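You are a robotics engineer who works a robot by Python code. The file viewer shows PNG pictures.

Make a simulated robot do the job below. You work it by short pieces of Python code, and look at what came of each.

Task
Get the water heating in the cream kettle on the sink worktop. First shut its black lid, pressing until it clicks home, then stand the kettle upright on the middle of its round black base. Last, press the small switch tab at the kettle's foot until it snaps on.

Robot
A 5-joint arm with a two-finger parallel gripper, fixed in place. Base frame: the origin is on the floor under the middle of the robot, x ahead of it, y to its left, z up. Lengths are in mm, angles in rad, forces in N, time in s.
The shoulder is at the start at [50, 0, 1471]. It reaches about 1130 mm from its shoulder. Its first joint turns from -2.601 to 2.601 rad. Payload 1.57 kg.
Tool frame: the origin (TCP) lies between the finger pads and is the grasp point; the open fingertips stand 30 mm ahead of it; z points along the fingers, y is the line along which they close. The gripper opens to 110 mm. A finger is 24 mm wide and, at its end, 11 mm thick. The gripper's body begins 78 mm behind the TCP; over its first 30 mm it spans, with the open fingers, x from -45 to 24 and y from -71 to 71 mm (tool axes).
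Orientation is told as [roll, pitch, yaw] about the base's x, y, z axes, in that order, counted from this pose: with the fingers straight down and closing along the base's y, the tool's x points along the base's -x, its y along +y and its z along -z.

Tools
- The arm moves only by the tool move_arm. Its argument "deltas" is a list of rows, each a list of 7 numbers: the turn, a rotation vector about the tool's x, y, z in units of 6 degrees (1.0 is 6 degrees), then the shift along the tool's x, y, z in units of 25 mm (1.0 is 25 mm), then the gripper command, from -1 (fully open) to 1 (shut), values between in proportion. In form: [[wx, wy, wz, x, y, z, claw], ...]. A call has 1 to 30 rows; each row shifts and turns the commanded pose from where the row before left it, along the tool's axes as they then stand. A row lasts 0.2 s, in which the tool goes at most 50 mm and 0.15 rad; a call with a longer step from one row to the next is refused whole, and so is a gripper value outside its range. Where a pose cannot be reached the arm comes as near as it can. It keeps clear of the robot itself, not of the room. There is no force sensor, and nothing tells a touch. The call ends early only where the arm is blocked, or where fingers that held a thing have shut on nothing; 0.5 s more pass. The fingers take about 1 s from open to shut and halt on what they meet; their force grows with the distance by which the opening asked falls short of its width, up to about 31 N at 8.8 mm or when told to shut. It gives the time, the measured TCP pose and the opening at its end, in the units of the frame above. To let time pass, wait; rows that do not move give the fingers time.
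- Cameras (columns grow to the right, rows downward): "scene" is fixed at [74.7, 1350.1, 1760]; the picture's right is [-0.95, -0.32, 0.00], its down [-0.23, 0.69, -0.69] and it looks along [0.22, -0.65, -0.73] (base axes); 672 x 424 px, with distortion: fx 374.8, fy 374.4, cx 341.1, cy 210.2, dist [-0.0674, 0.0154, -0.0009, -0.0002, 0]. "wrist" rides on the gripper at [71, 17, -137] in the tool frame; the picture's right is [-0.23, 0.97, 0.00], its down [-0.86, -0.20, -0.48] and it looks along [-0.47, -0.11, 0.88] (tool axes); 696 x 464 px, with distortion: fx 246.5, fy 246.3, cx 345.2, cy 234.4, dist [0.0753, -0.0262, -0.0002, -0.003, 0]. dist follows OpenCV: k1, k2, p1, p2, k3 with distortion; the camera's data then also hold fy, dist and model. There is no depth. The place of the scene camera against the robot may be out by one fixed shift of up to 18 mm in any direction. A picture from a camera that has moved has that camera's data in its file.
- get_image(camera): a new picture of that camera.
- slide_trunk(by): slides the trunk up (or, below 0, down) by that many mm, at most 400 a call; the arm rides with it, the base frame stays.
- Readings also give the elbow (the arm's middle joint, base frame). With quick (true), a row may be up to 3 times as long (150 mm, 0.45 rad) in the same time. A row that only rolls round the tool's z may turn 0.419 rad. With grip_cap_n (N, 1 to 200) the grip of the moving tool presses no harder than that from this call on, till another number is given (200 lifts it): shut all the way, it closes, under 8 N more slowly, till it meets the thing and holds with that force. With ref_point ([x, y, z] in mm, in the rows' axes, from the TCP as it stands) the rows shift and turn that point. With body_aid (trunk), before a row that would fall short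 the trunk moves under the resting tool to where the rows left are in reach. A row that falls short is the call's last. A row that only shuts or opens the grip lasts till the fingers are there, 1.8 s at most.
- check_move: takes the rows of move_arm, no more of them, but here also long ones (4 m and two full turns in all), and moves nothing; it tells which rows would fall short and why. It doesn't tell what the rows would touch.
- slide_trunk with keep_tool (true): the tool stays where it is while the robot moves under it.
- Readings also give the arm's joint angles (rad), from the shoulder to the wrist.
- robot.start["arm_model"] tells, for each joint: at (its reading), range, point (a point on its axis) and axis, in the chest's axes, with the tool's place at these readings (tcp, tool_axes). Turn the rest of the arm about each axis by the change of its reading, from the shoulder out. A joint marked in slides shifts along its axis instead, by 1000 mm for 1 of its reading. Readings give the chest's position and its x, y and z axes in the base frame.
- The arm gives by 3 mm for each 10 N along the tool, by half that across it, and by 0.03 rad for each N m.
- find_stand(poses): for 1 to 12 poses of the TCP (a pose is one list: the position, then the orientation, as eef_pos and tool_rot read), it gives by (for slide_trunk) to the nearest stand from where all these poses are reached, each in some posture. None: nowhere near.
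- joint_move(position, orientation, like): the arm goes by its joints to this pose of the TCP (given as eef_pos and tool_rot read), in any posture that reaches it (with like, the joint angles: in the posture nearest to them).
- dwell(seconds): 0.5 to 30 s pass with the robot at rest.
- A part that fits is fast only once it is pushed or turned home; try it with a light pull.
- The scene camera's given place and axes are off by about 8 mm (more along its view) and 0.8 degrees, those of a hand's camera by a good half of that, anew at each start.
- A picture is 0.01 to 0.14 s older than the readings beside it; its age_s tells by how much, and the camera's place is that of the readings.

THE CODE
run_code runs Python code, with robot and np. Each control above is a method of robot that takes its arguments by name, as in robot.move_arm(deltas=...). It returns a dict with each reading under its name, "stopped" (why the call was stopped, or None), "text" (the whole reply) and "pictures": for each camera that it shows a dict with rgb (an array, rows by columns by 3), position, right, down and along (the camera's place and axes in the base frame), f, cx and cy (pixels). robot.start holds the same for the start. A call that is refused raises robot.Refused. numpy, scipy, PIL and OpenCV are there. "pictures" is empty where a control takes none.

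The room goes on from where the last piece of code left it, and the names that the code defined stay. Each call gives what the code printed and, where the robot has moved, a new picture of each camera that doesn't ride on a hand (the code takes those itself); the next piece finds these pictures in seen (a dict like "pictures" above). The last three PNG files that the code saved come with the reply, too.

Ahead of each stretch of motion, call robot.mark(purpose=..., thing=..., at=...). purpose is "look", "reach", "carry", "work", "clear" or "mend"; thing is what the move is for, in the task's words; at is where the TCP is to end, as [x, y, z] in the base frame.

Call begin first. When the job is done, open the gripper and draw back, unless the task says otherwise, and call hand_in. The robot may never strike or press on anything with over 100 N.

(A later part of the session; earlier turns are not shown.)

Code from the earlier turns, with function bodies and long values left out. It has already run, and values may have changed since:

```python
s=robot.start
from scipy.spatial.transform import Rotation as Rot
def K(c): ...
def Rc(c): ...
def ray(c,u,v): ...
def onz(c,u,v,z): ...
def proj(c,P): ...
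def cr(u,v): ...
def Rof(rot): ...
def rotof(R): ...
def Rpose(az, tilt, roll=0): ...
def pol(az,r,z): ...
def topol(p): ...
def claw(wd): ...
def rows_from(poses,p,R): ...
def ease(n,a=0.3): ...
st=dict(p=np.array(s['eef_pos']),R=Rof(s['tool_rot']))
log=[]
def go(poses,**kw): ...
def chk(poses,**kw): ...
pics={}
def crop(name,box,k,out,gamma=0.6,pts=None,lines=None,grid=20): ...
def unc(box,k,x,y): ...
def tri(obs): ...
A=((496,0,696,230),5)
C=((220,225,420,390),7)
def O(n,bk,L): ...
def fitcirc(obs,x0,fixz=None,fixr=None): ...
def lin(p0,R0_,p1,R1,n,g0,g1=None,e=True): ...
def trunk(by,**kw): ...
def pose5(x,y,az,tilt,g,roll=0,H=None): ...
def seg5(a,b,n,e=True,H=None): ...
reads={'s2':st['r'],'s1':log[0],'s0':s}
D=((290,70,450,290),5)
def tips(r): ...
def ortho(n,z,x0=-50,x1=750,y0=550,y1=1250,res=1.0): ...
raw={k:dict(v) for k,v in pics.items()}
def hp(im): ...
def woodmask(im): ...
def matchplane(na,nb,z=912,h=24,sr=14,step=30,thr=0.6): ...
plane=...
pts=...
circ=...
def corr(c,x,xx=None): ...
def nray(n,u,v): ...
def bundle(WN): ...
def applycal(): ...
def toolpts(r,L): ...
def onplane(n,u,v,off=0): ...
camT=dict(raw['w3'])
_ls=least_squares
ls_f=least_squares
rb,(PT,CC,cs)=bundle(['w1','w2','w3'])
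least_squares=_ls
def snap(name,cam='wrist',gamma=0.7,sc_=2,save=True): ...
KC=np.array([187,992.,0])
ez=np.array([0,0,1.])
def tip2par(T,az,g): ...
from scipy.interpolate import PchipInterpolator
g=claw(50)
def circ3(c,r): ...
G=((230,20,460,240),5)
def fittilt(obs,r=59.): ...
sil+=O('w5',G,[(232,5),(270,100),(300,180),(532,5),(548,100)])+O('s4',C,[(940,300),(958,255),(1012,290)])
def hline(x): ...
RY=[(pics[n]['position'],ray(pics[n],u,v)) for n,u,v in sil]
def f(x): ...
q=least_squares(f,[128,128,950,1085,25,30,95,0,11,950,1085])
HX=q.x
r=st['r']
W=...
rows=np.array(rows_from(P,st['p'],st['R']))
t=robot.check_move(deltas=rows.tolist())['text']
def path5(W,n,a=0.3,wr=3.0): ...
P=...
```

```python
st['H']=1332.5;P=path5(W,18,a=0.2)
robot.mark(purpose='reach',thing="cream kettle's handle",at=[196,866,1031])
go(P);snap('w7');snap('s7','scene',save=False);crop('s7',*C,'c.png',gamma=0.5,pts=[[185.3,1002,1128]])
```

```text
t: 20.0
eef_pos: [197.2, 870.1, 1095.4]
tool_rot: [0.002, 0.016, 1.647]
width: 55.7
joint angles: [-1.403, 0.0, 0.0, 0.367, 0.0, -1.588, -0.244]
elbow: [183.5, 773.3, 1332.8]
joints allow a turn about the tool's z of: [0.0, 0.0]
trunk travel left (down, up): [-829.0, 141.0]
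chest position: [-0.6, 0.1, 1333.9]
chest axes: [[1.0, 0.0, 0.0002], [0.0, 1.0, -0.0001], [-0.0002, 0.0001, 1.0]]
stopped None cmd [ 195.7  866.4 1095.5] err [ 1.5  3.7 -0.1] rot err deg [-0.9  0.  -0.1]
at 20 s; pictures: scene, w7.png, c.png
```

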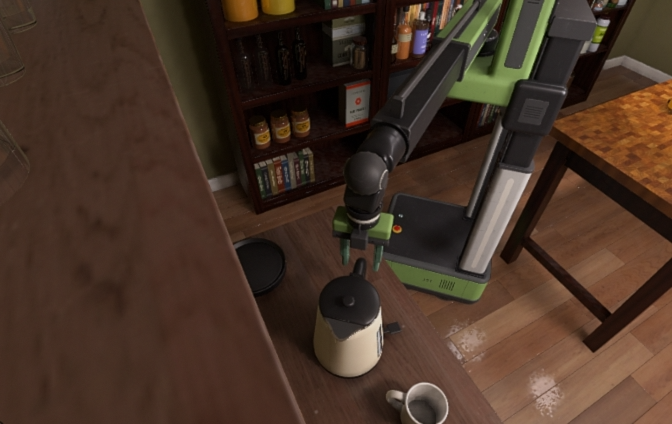

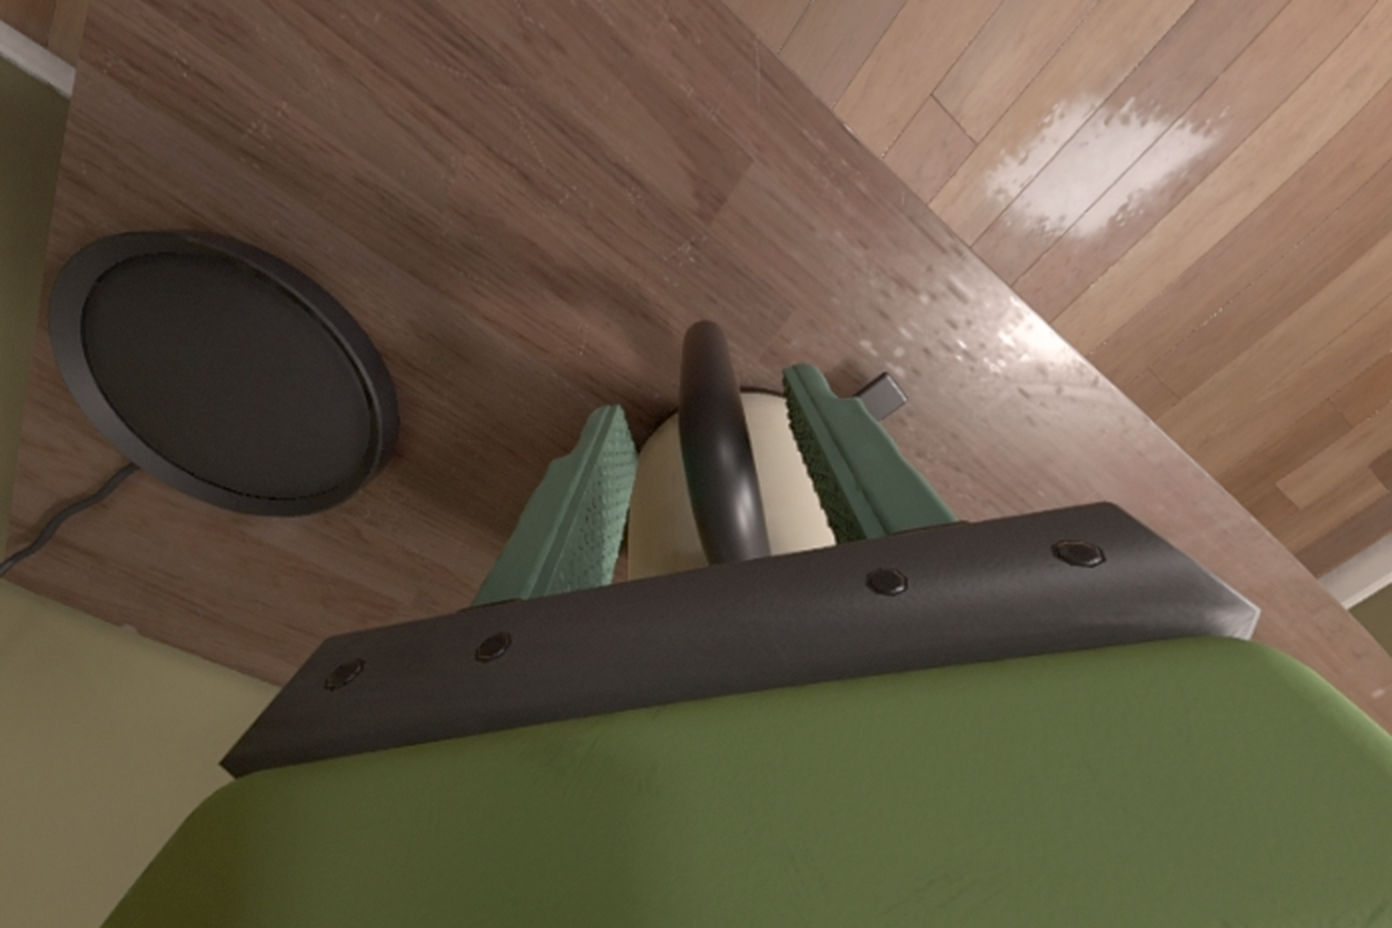

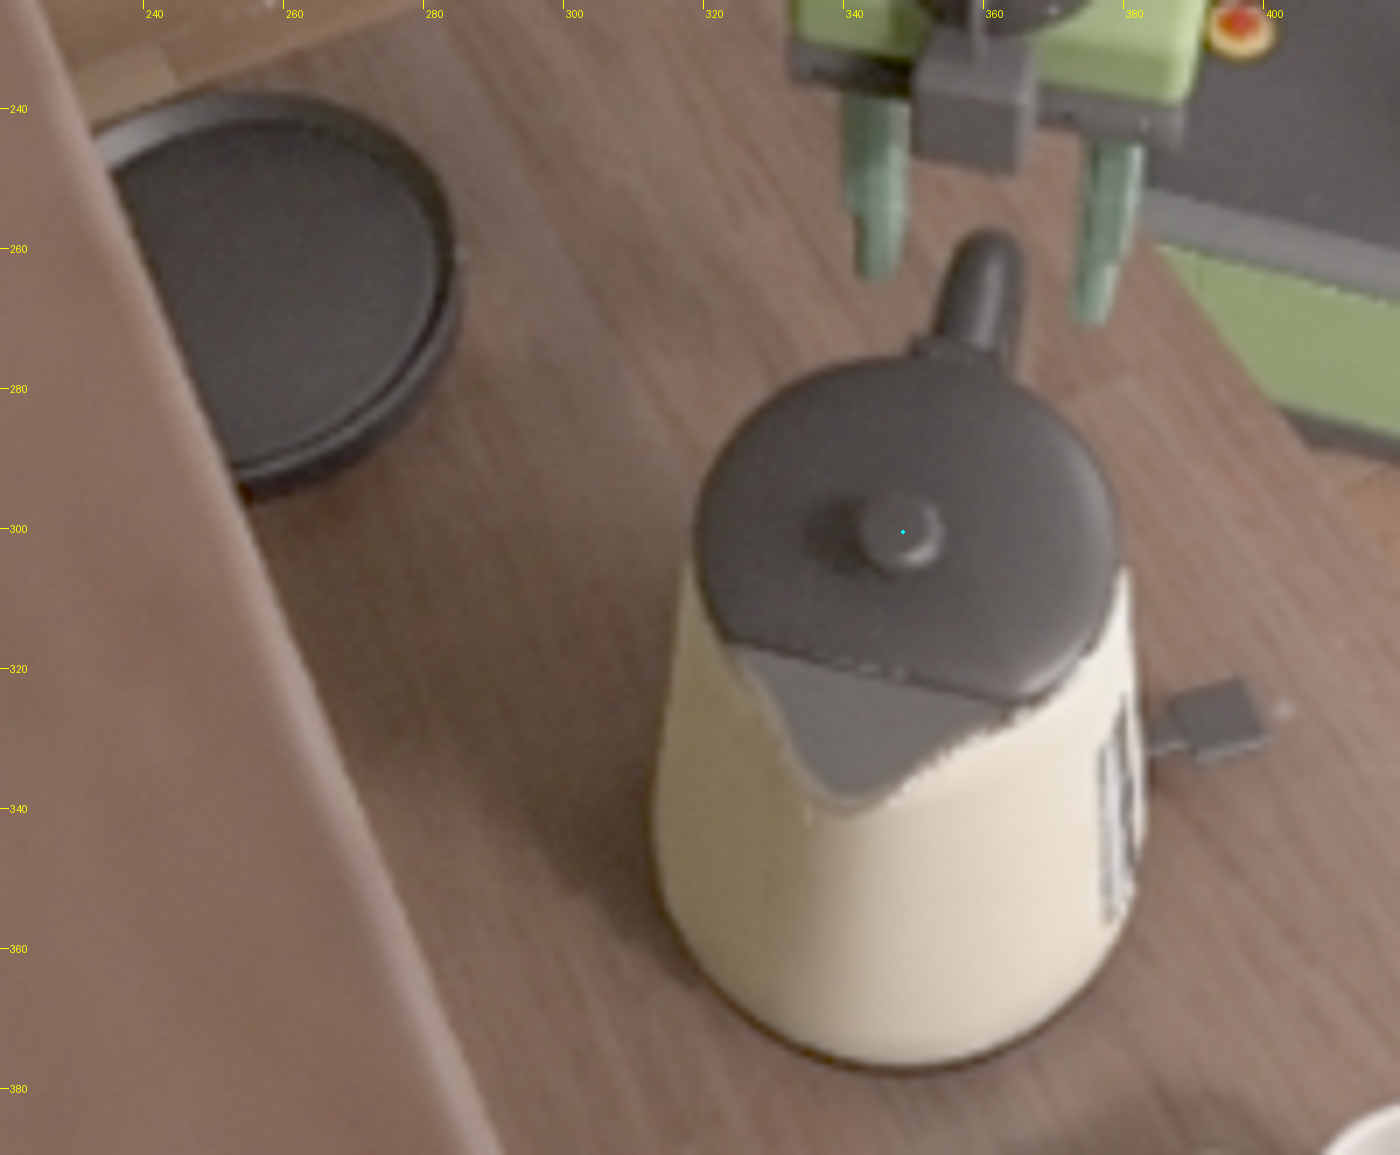

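```python
am=s['arm_model']
def fk(r):
    q=np.array(r['joint angles'])-am['at'];T=np.eye(4)
    for i in range(7):
        a=np.array(am['axis'][i]);M=np.eye(4)
        if not a.any(): continue
        a=a/np.linalg.norm(a)
        if am['slides'][i]: M[:3,3]=a*q[i]*1000
        else:
            M[:3,:3]=Rot.from_rotvec(a*q[i]).as_matrix();p=np.array(am['point'][i]);M[:3,3]=p-M[:3,:3]@p
        T=T@M
    Cx=np.array(r['chest axes']).T;cp=Cx[:,2]*(1475-r['trunk travel left (down, up)'][1])*[0,0,1]
    return cp+Cx@(T[:3,:3]@am['tcp']+T[:3,3]),Cx@T[:3,:3]@np.array(am['tool_axes']).T
for r in log: p,R=fk(r);print(p,p-r['eef_pos'],np.degrees(rotof(R)),np.degrees(rotof(R)-r['tool_rot']))
I7=((15,105,215,265),6)
crop('w7',*I7,'a.png',gamma=0.5,pts=np.vstack([circ3(CC[k][:3],CC[k][3]) for k in('b_out','b_in')]))
J=((280,140,470,300),6)
crop('w7',*J,'b.png',pts=np.vstack([hline(HX)[::3],[PT['sw%d'%i] for i in range(4)],circ3(CC['foot'][:3],77.6)]))
```

```text
[ 451.5  645.  1265.2] [-0.5  0.3 -0.5] [  0.1 -30.1  66. ] [-0.1  0.1  0.2]
[ 451.8  644.8 1145.2] [-0.2 -1.5  0.2] [  0.  -30.   65.9] [-0.1 -0.1  0.2]
[ 199.7  799.  1163.7] [-0.  -0.5  0.7] [  0.1 -38.   90.7] [ 0.1  0.  -0.1]
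[ 187.   996.6 1154.4] [-0.1 -1.6 -0.5] [  0.3 -34.2  94.2] [ 0.1 -0.1 -0. ]
[ 188.2 1000.4 1144.8] [ 1.8  4.1 -0.5] [ -0.4 -36.1  94.4] [-0.   0.  -0.1]
[ 188.   998.4 1147.1] [0.9 2.6 1.3] [ -0.5 -37.4  94.6] [-0.  -0.1  0. ]
[ 197.5  870.4 1096.2] [0.3 0.3 0.8] [ 0.2  1.  94.4] [0.1 0.  0. ]
at 20 s; pictures: a.png, b.png
```

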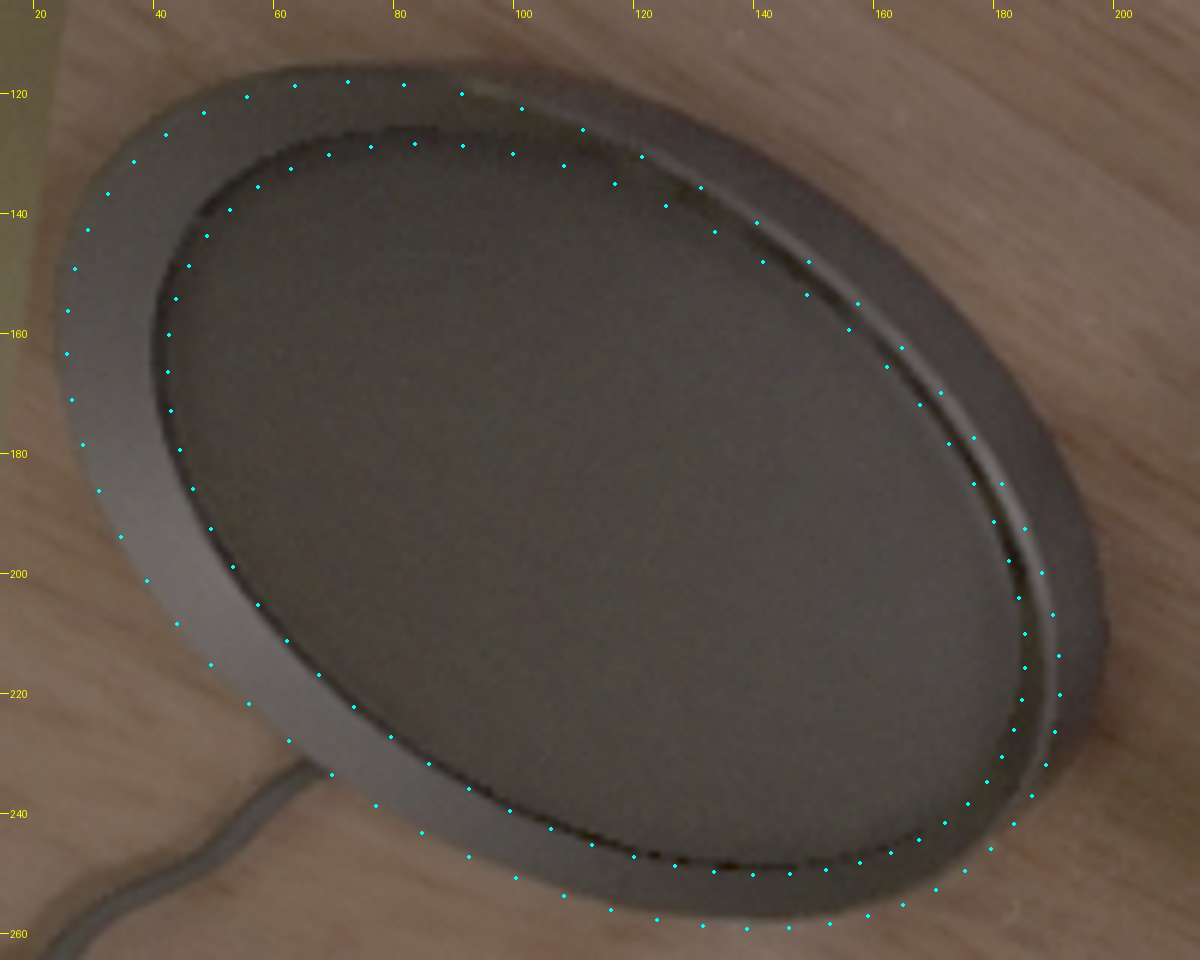

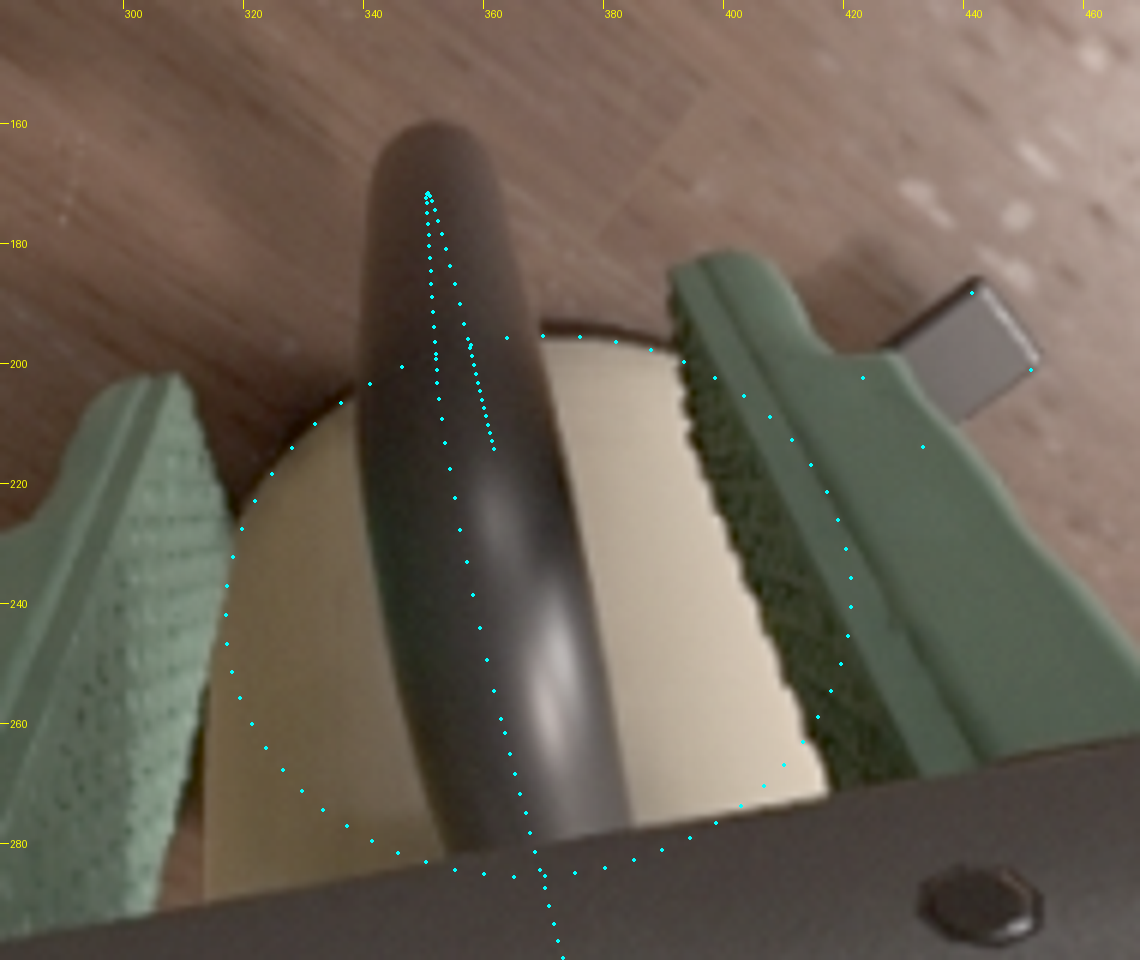

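```python
# nominal camera in the tool frame: mean over pictures
rd={'w1':log[0],'w2':log[1],'w3':log[2],'w4':log[3],'w7':log[6]}
pp=[];RRs=[]
for n,r in rd.items():
    p,R=fk(r);pp.append(R.T@(raw[n]['position']-p));RRs.append(Rc(raw[n])@R)
print(np.array(pp))
camT['position']=np.array([71,17,-137.]);camT['right'],camT['down'],camT['along']=Rot.from_matrix(np.array(RRs)).mean().as_matrix()
def camat(n,r):
    p,R=fk(r);c=dict(raw[n]);c['position']=p+R@camT['position'];c['right'],c['down'],c['along']=Rc(camT)@R.T;return c
for n,r in rd.items(): raw[n]=camat(n,r)
applycal()
for a,b in(('w7','w3'),('w7','w2'),('w7','w1'),('w7','s1'),('w4','w3'),('w4','w1')):
    m=matchplane(a,b,z=909,sr=8);print(a,b,len(m));plane+=m
circ['b_out']+=O('w7',I7,[(55,320),(90,180),(200,92),(350,64),(650,150),(870,320),(1010,510),(1052,680),(1000,820),(880,898),(750,918),(550,880),(360,785),(170,610),(80,450)])
circ['b_in']+=O('w7',I7,[(156,350),(200,215),(400,130),(215,530),(400,735),(600,840),(760,868),(900,845)])
circ['foot']+=O('w7',J,[(550,320),(610,324),(665,338)])
pts['sw0']+=O('w7',J,[(980,280)]);pts['sw1']+=O('w7',J,[(1040,360)])
pts['hinge0']+=[('w4',571/2,143/2)];pts['hinge1']+=[('w4',696/2,110/2)]
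least_squares=ls_f
rb,(PT,CC,cs)=bundle(['w1','w2','w3','w4','w7']);least_squares=_ls
np.set_printoptions(precision=2)
print(rb.x[:13],np.std(rb.fun),rb.x[33:]);XW,XS=rb.x[:6],rb.x[6:12]
np.set_printoptions(precision=1)
for k,v in {**PT,**CC}.items(): print(k,v)
applycal();pics.update(cs)
sil2=sil+O('w7',J,[(372,180),(435,120),(495,170),(358,400),(375,580),(430,800),(530,320),(580,540),(625,780)])+O('s7',C,[(992,228)])
RY=[(pics[n]['position'],ray(pics[n],u,v)) for n,u,v in sil2]
q=least_squares(f,HX);HX=q.x;print(HX,np.std(q.fun));print(hline(HX)[80:170:10])
```

```text
[[  70.7   17.2 -137.4]
 [  70.9   17.5 -136.9]
 [  69.4   16.1 -135.9]
 [  71.    16.2 -136.3]
 [  72.    17.5 -137.2]]
w7 w3 30
w7 w2 35
w7 w1 34
w7 s1 14
w4 w3 37
w4 w1 16
[  0.28   0.65   0.26  -3.95   2.     5.81  -0.07  -0.38  -0.46 -10.84   2.16  16.39 908.88] 0.5099266685073054 [-0.04  0.05  0.08 -0.02 -0.2   0.2  -0.02 -0.05  0.02  0.77  0.18  0.07 -0.04  0.03 -0.03 -0.09 -0.09  0.28 -0.02  0.08  0.01  0.21 -0.2   0.13
  0.06 -0.01 -0.01 -0.17  0.1  -0.11]
sw0 [ 90.  910.8 932.5]
sw1 [ 77.4 929.7 932.5]
sw2 [ 99.1 944.  932.1]
sw3 [112.  925.7 933.3]
knob [ 193.2  916.1 1183.7]
lidc [ 230.1  946.6 1210.3]
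hinge0 [ 205.6  930.1 1107.1]
hinge1 [ 177.   927.8 1107.5]
corner [772.9 985.3 909.9]
sock0 [ 755.2 1008.5 1058.3]
sock1 [ 697.9 1067.8 1058.5]
b_out [493.7 866.2 930.8  89.5]
b_in [493.6 866.3 923.6  79.3]
b_bot [493.6 866.2 908.9  88.3]
rim [ 186.6  991.3 1103.4   57.6]
foot [186.6 991.1 910.8  78.2]
[ 126.8  123.8  949.9 1088.2   33.    29.1   94.1   -0.2   11.1  939.4 1087.2] 0.7850287822183106
[[ 196.   864.6  982.9]
 [ 196.   865.3 1002.4]
 [ 195.9  866.1 1022. ]
 [ 195.9  866.8 1041.5]
 [ 195.8  867.5 1059.1]
 [ 195.6  869.8 1070.5]
 [ 195.2  876.4 1080.1]
 [ 194.5  886.2 1086.3]
 [ 193.7  896.5 1088.2]]
at 20 s; pictures: none, as the robot has not moved
```

```python
p,R=fk(st['r']);st['p'],st['R']=p,R;st['H']=p[2]+237
robot.mark(purpose='reach',thing="cream kettle's handle",at=[196,869,1031])
trunk(-65)
p1=st['p']+[-1.6,-1.5,0]
P=[(p1,st['R'],claw(40)),(p1,st['R'],claw(26)),(p1,st['R'],1),(p1,st['R'],1)]
go(P);snap('w8');snap('s8','scene',save=False);crop('s8',*C,'c.png',gamma=0.5,pts=[[185.3,1002,1128]])
print(fk(st['r'])[0])
```

```text
t: 21.2
eef_pos: [197.1, 867.2, 1031.5]
tool_rot: [0.004, 0.016, 1.647]
width: 55.7
joint angles: [-1.403, 0.0, 0.0, 0.367, 0.0, -1.588, -0.244]
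elbow: [181.6, 778.1, 1271.3]
trunk travel left (down, up): [-764.0, 206.0]
chest position: [0.5, 0.6, 1268.2]
chest axes: [[1.0, 0.0, 0.0002], [0.0, 1.0, -0.0001], [-0.0002, 0.0001, 1.0]]
stopped None cmd [ 197.5  870.4 1031.2] err [-0.4 -3.2  0.3] rot err deg [ 0. -0. -0.]
t: 22.5
eef_pos: [194.8, 868.4, 1030.7]
tool_rot: [0.004, 0.016, 1.649]
width: 23.8
joint angles: [-1.405, 0.0, 0.0, 0.365, 0.0, -1.588, -0.244]
elbow: [180.8, 774.2, 1269.5]
joints allow a turn about the tool's z of: [3.142, -2.618]
trunk travel left (down, up): [-764.0, 206.0]
chest position: [0.5, 0.5, 1268.5]
chest axes: [[1.0, 0.0, 0.0002], [0.0, 1.0, -0.0001], [-0.0002, 0.0001, 1.0]]
stopped None cmd [ 195.9  868.9 1031.2] err [-1.1 -0.5 -0.5] rot err deg [ 0.  -0.   0.1]
[ 195.4  868.7 1031.2]
at 23 s; pictures: scene, w8.png, c.png
```

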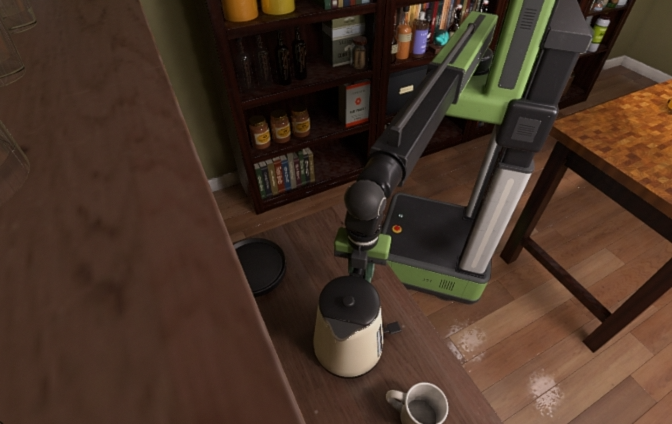

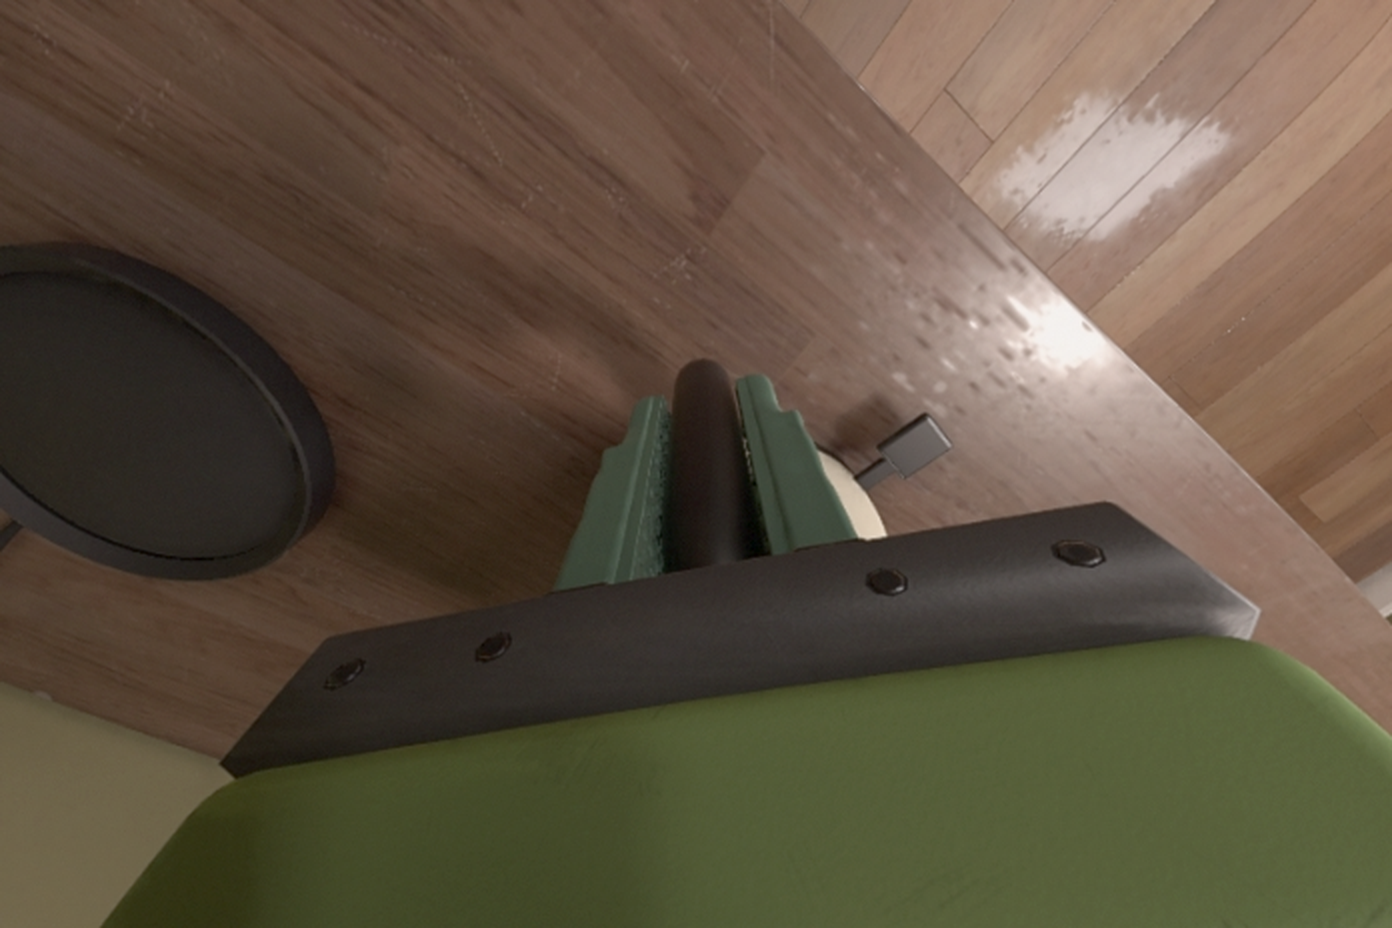

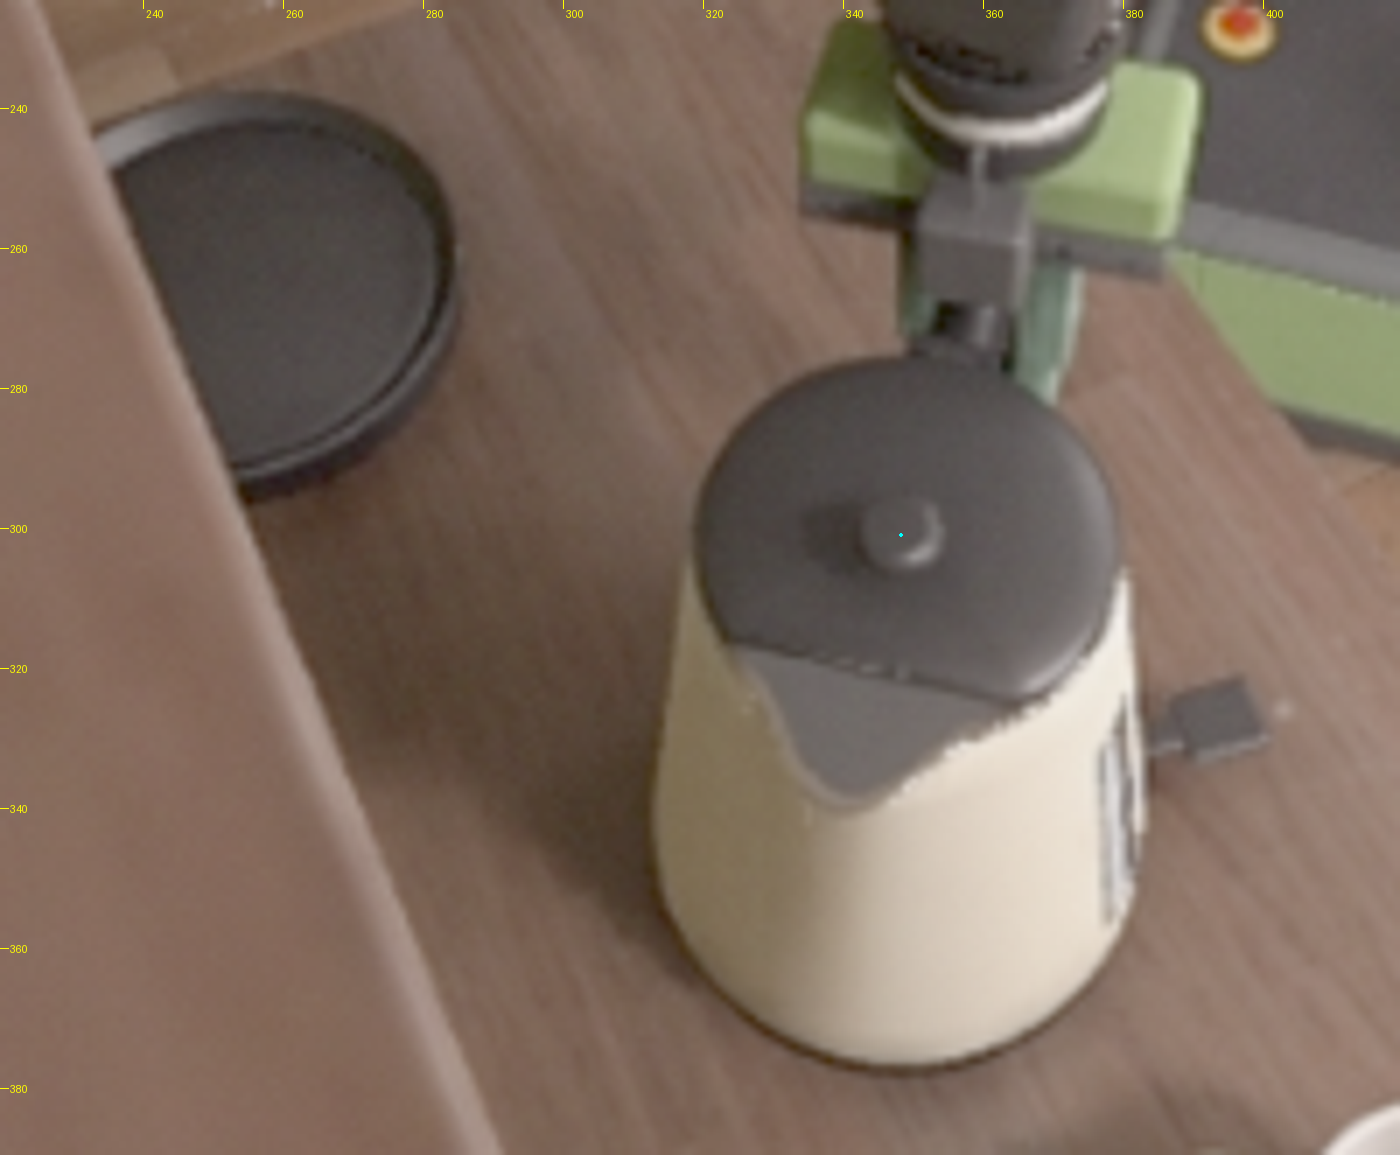

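```python
pg,Rg=fk(st['r'])
robot.mark(purpose='carry',thing="cream kettle",at=[502,744,1046])
trunk(60)
snap('w9');snap('s9','scene',save=False);crop('s9',*C,'c.png',gamma=0.5,pts=np.vstack([[[185.3,1002,1188]],circ3([186.6,991.1,970.8],78.2)]))
print(fk(st['r'])[0])
```

```text
t: 24.0
eef_pos: [196.7, 869.5, 1092.8]
tool_rot: [0.004, 0.024, 1.648]
width: 23.8
joint angles: [-1.405, 0.0, 0.0, 0.365, -0.002, -1.593, -0.244]
elbow: [180.8, 774.6, 1330.1]
trunk travel left (down, up): [-824.0, 146.0]
chest position: [0.1, 0.9, 1332.0]
chest axes: [[1.0, 0.0, 0.0], [0.0, 1.0, -0.001], [0.0, 0.001, 1.0]]
stopped None cmd [ 195.9  868.9 1091.2] err [0.8 0.6 1.6] rot err deg [-0.4 -0.   0.1]
[ 195.6  867.2 1090.4]
at 24 s; pictures: scene, w9.png, c.png
```

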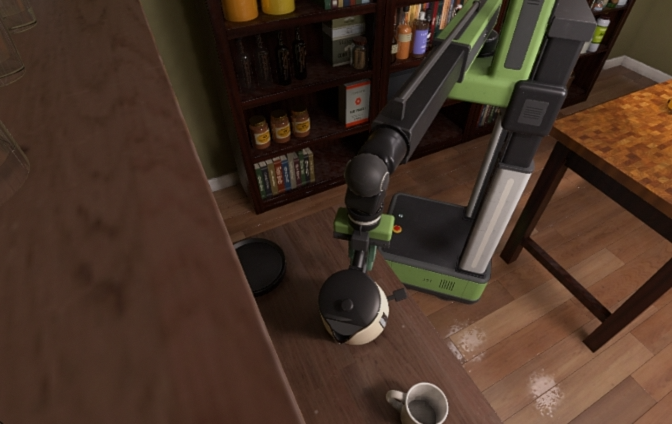

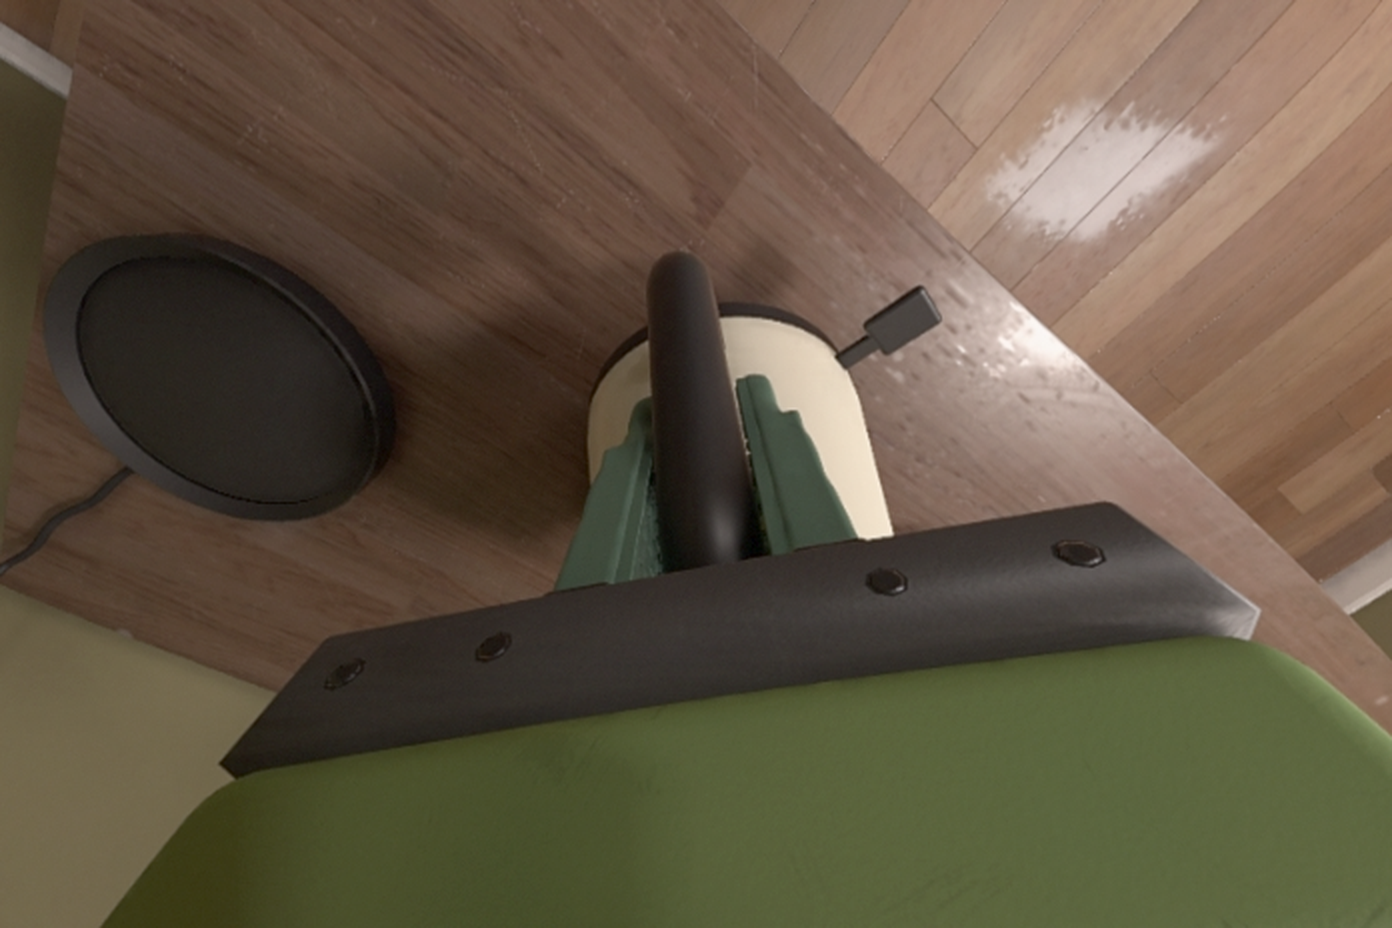

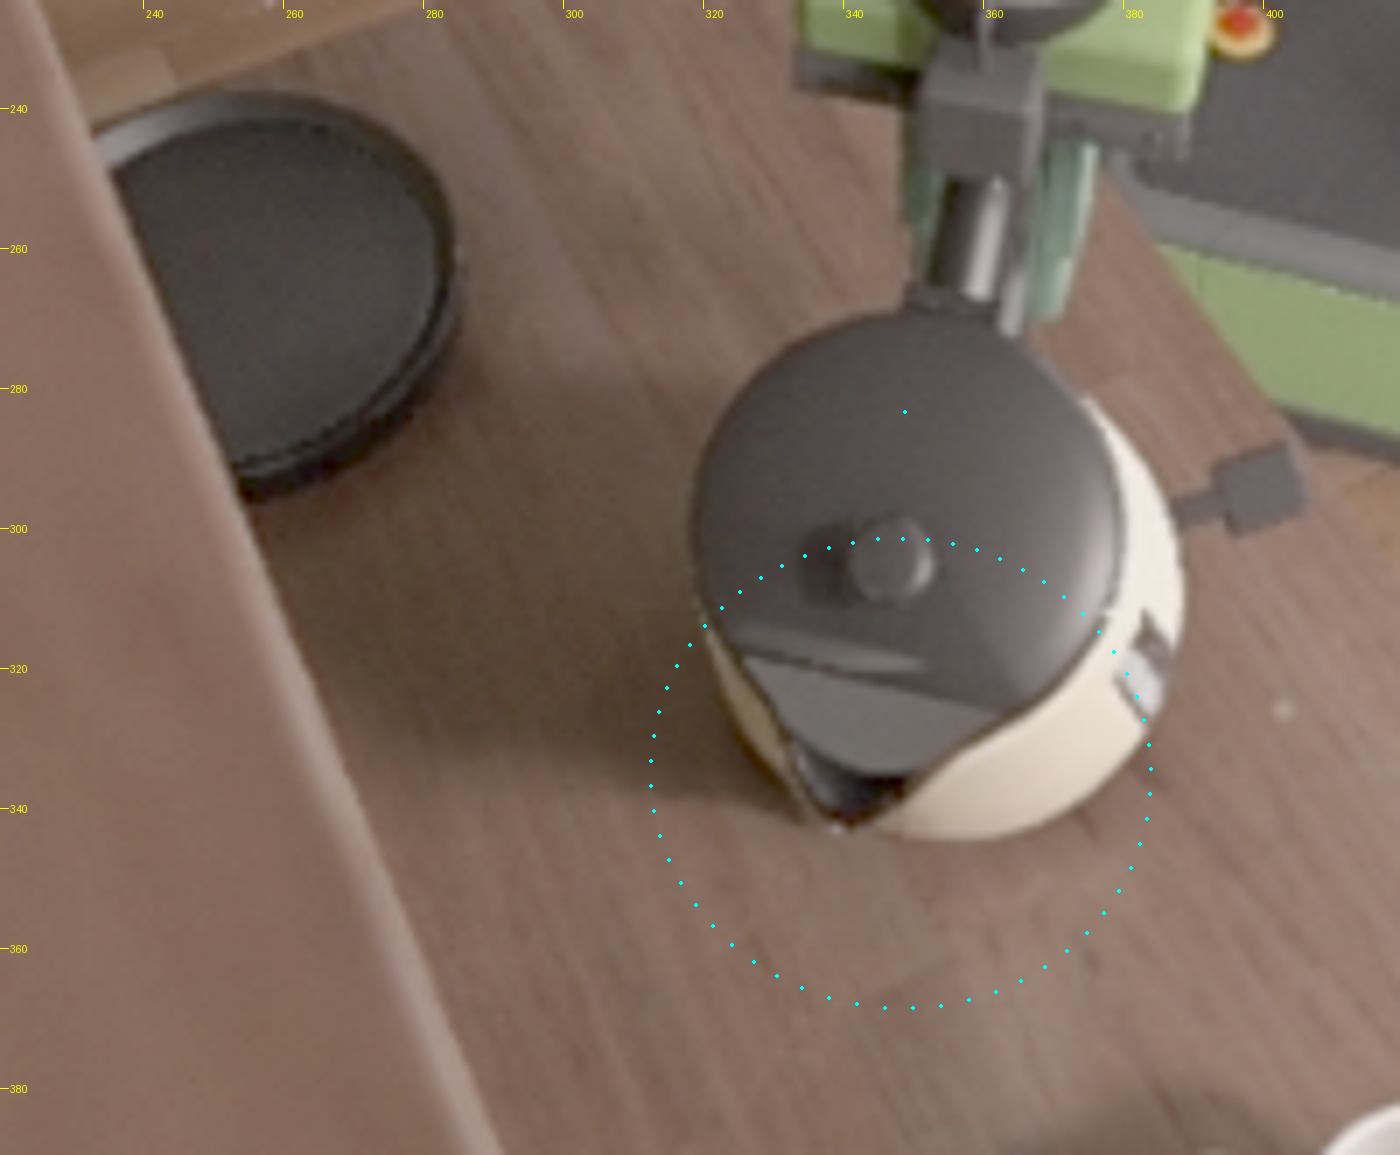

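```python
rd['w8']=reads['w8'];rd['w9']=reads['w9']
for n in('w8','w9'): raw[n]=camat(n,rd[n]);pics[n]=corr(raw[n],XW)
KP={k:PT[k] for k in('sw0','sw1','sw2','sw3','hinge0','hinge1')}
KP['knob']=tri(O('s4',C,[(902,532)])+[('w4',705/2-.25,400/2-.25)])[0]
KP['spout']=onz(pics['s8'],*unc(*C,845,808),1104)
KP['l0']=onz(pics['s8'],*unc(*C,730,645),1106);KP['l1']=onz(pics['s8'],*unc(*C,1020,703),1106)
K0=np.array([186.6,991.1,909.]);hd=np.radians(94.2);fw=np.array([np.cos(hd),np.sin(hd),0]);lf=np.array([-fw[1],fw[0],0])
def W2(n,x,y): return (n,x/2-.25,y/2-.25)
def fitk(obs,x0=np.zeros(6)):
    def f(x):
        R=Rot.from_rotvec(np.radians(x[3:])).as_matrix()
        return np.concatenate([proj(pics[n],K0+x[:3]+R@(KP[k]-K0))[0]-[u,v] for k,(n,u,v) in obs])
    q=least_squares(f,x0);return q.x,q.fun
obs=[('sw0',W2('w9',921,286)),('sw1',W2('w9',942,320)),('sw2',W2('w9',886,355)),('sw3',W2('w9',865,323))]+list(zip(['sw0','sw1','sw2','sw3','knob','spout'],O('s9',C,[(1287,443),(1308,510),(1235,536),(1214,467),(890,562),(840,828)])))
x,e=fitk(obs);print(x,e)
Rk=Rot.from_rotvec(np.radians(x[3:])).as_matrix()
T=lambda P_:K0+x[:3]+(np.array(P_)-K0)@Rk.T
print('front foot',T(K0+77*fw),'back',T(K0-77*fw))
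p9,R9=fk(st['r']);L=hline(HX)
a=(L-pg)@Rg;b=(T(L)-p9)@R9
print(np.c_[L[:,2],a,b][80:175:6])
crop('w8',*J,'a.png',gamma=0.45,pts=L[::4]);crop('w9',(280,110,480,300),6,'b.png',gamma=0.45,pts=np.vstack([T(L[::4]),T(circ3(K0,78))]))
```

```text
[  5.3 -77.7  23.5 -23.6  -1.2  -0.3] [ 0.   1.2 -1.5 -0.2  0.3 -2.1  0.9  1.3  0.2  0.   0.6 -0.3  0.4 -0.6  0.   0.1 -0.6  0.1  0.6 -0.5]
front foot [186.9 983.8 901.6] back [196.8 843.1 963.4]
[[ 982.9    3.3   -0.5   48.3   39.3   -0.    40.1]
 [ 994.6    3.1   -0.5   36.6   34.4   -0.2   29.5]
 [1006.4    2.8   -0.4   24.9   29.5   -0.3   18.8]
 [1018.1    2.6   -0.4   13.1   24.6   -0.4    8.1]
 [1029.8    2.3   -0.3    1.4   19.8   -0.5   -2.5]
 [1041.5    2.1   -0.3  -10.3   14.9   -0.6  -13.2]
 [1053.2    1.8   -0.2  -22.    10.    -0.7  -23.9]
 [1061.4    1.6   -0.2  -30.2    6.6   -0.8  -31.3]
 [1068.3    0.3   -0.2  -37.1    2.7   -0.9  -37.1]
 [1074.6   -2.6   -0.2  -43.5   -2.5   -1.   -41.9]
 [1080.1   -6.9   -0.2  -49.    -8.7   -1.   -45.2]
 [1084.3  -12.4   -0.2  -53.3  -15.4   -1.1  -47. ]
 [1087.   -18.8   -0.2  -56.2  -22.5   -1.2  -47. ]
 [1088.1  -25.7   -0.3  -57.4  -29.3   -1.3  -45.5]
 [1088.1  -31.    -0.3  -57.4  -34.1   -1.4  -43.4]
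 [1087.9  -37.1   -0.3  -57.4  -39.7   -1.4  -40.9]]
at 24 s; pictures: a.png, b.png
```

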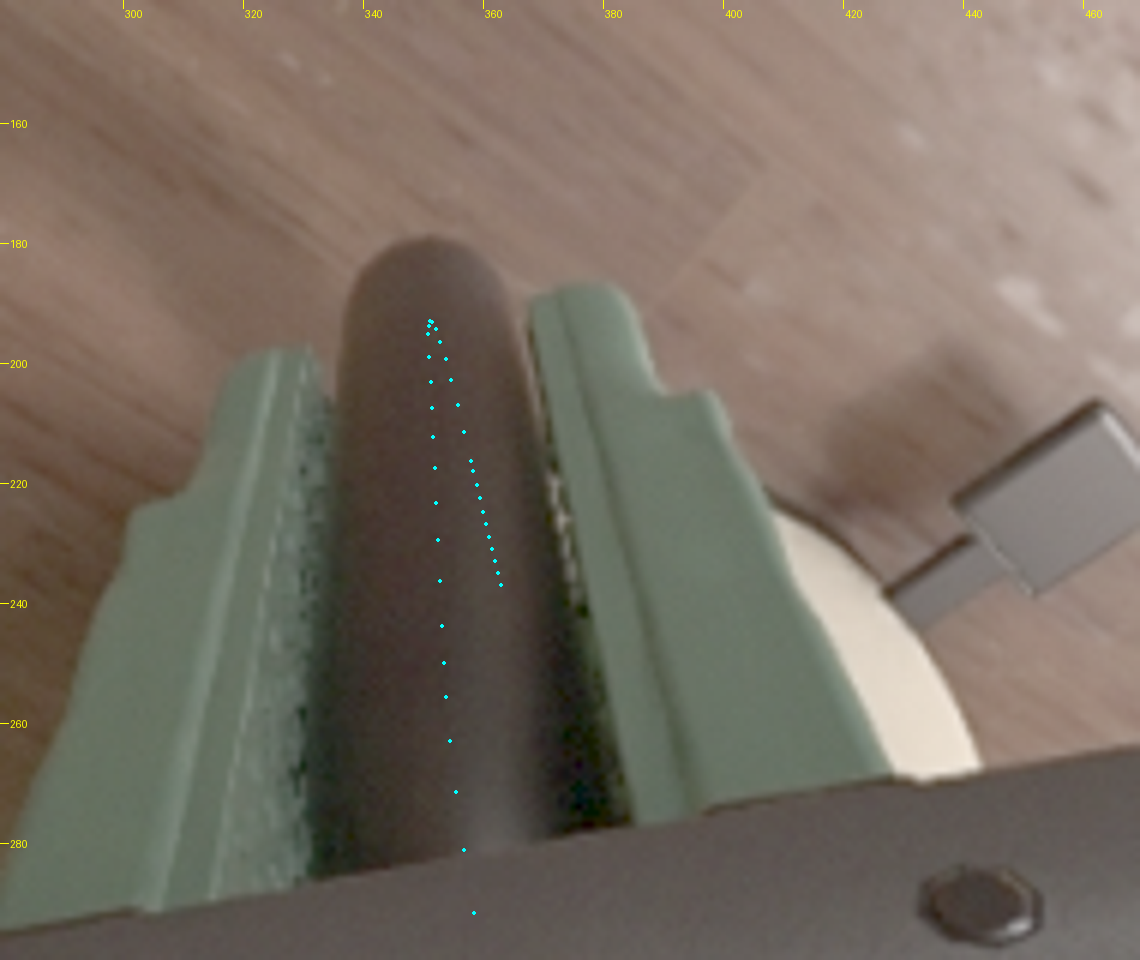

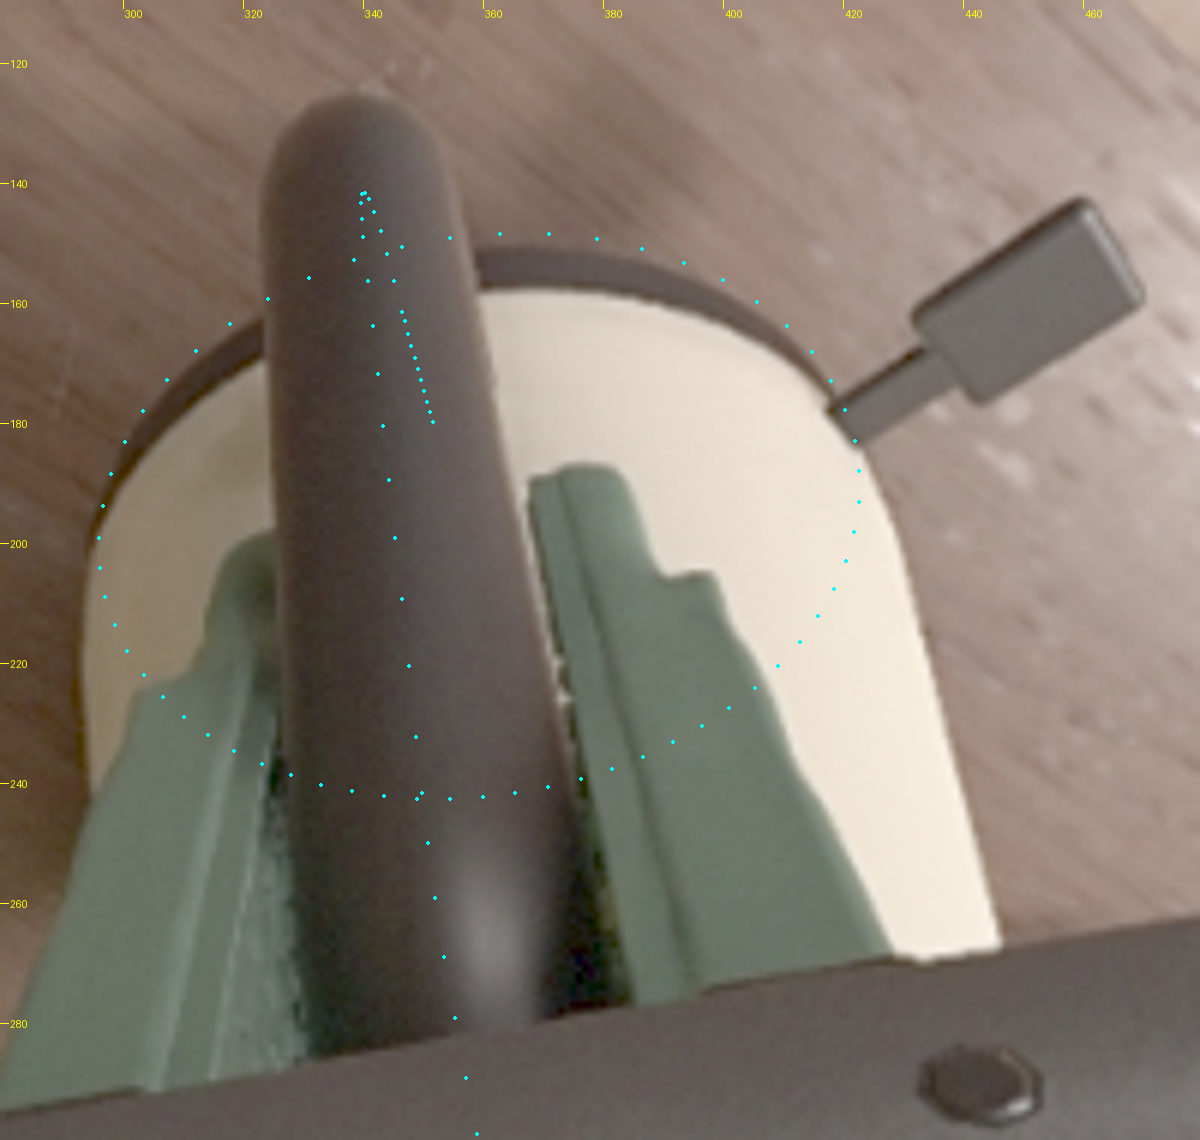

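```python
piv=st['p']-43*st['R'][:,2]
def about(tl,az=94.4,pv=None):
    pv=piv if pv is None else pv
    z=Rpose(az,tl)[:,2];return pose5(pv[0]+43*z[0],pv[1]+43*z[1],az,tl,1)
P=[about(-1+t*29) for t in ease(14)]
t=robot.check_move(deltas=rows_from(P,st['p'],st['R']))['text'];print(t,st['H'])
if 'every row' in t:
    robot.mark(purpose='mend',thing="cream kettle",at=[float(v) for v in P[-1][0]])
    go(P);snap('w10');snap('s10','scene',save=False);crop('s10',*C,'c.png',gamma=0.5)
```

```text
every row is in reach 1328.1556277763111
t: 27.3
eef_pos: [193.6, 889.9, 1116.9]
tool_rot: [0.002, -0.484, 1.652]
width: 23.8
joint angles: [-1.377, 0.0, 0.0, 0.272, 0.143, -1.105, -0.309]
elbow: [185.5, 680.3, 1331.1]
joints allow a turn about the tool's z of: [3.316, -2.618]
trunk travel left (down, up): [-824.0, 146.0]
chest position: [-1.5, 1.1, 1329.4]
chest axes: [[1.0, 0.0, 0.0], [0.0, 1.0, -0.0012], [0.0, 0.0012, 1.0]]
stopped None cmd [ 194.4  889.7 1118.9] err [-0.8  0.2 -2. ] rot err deg [-0.3  0.1  0.3]
at 27 s; pictures: scene, w10.png, c.png
```

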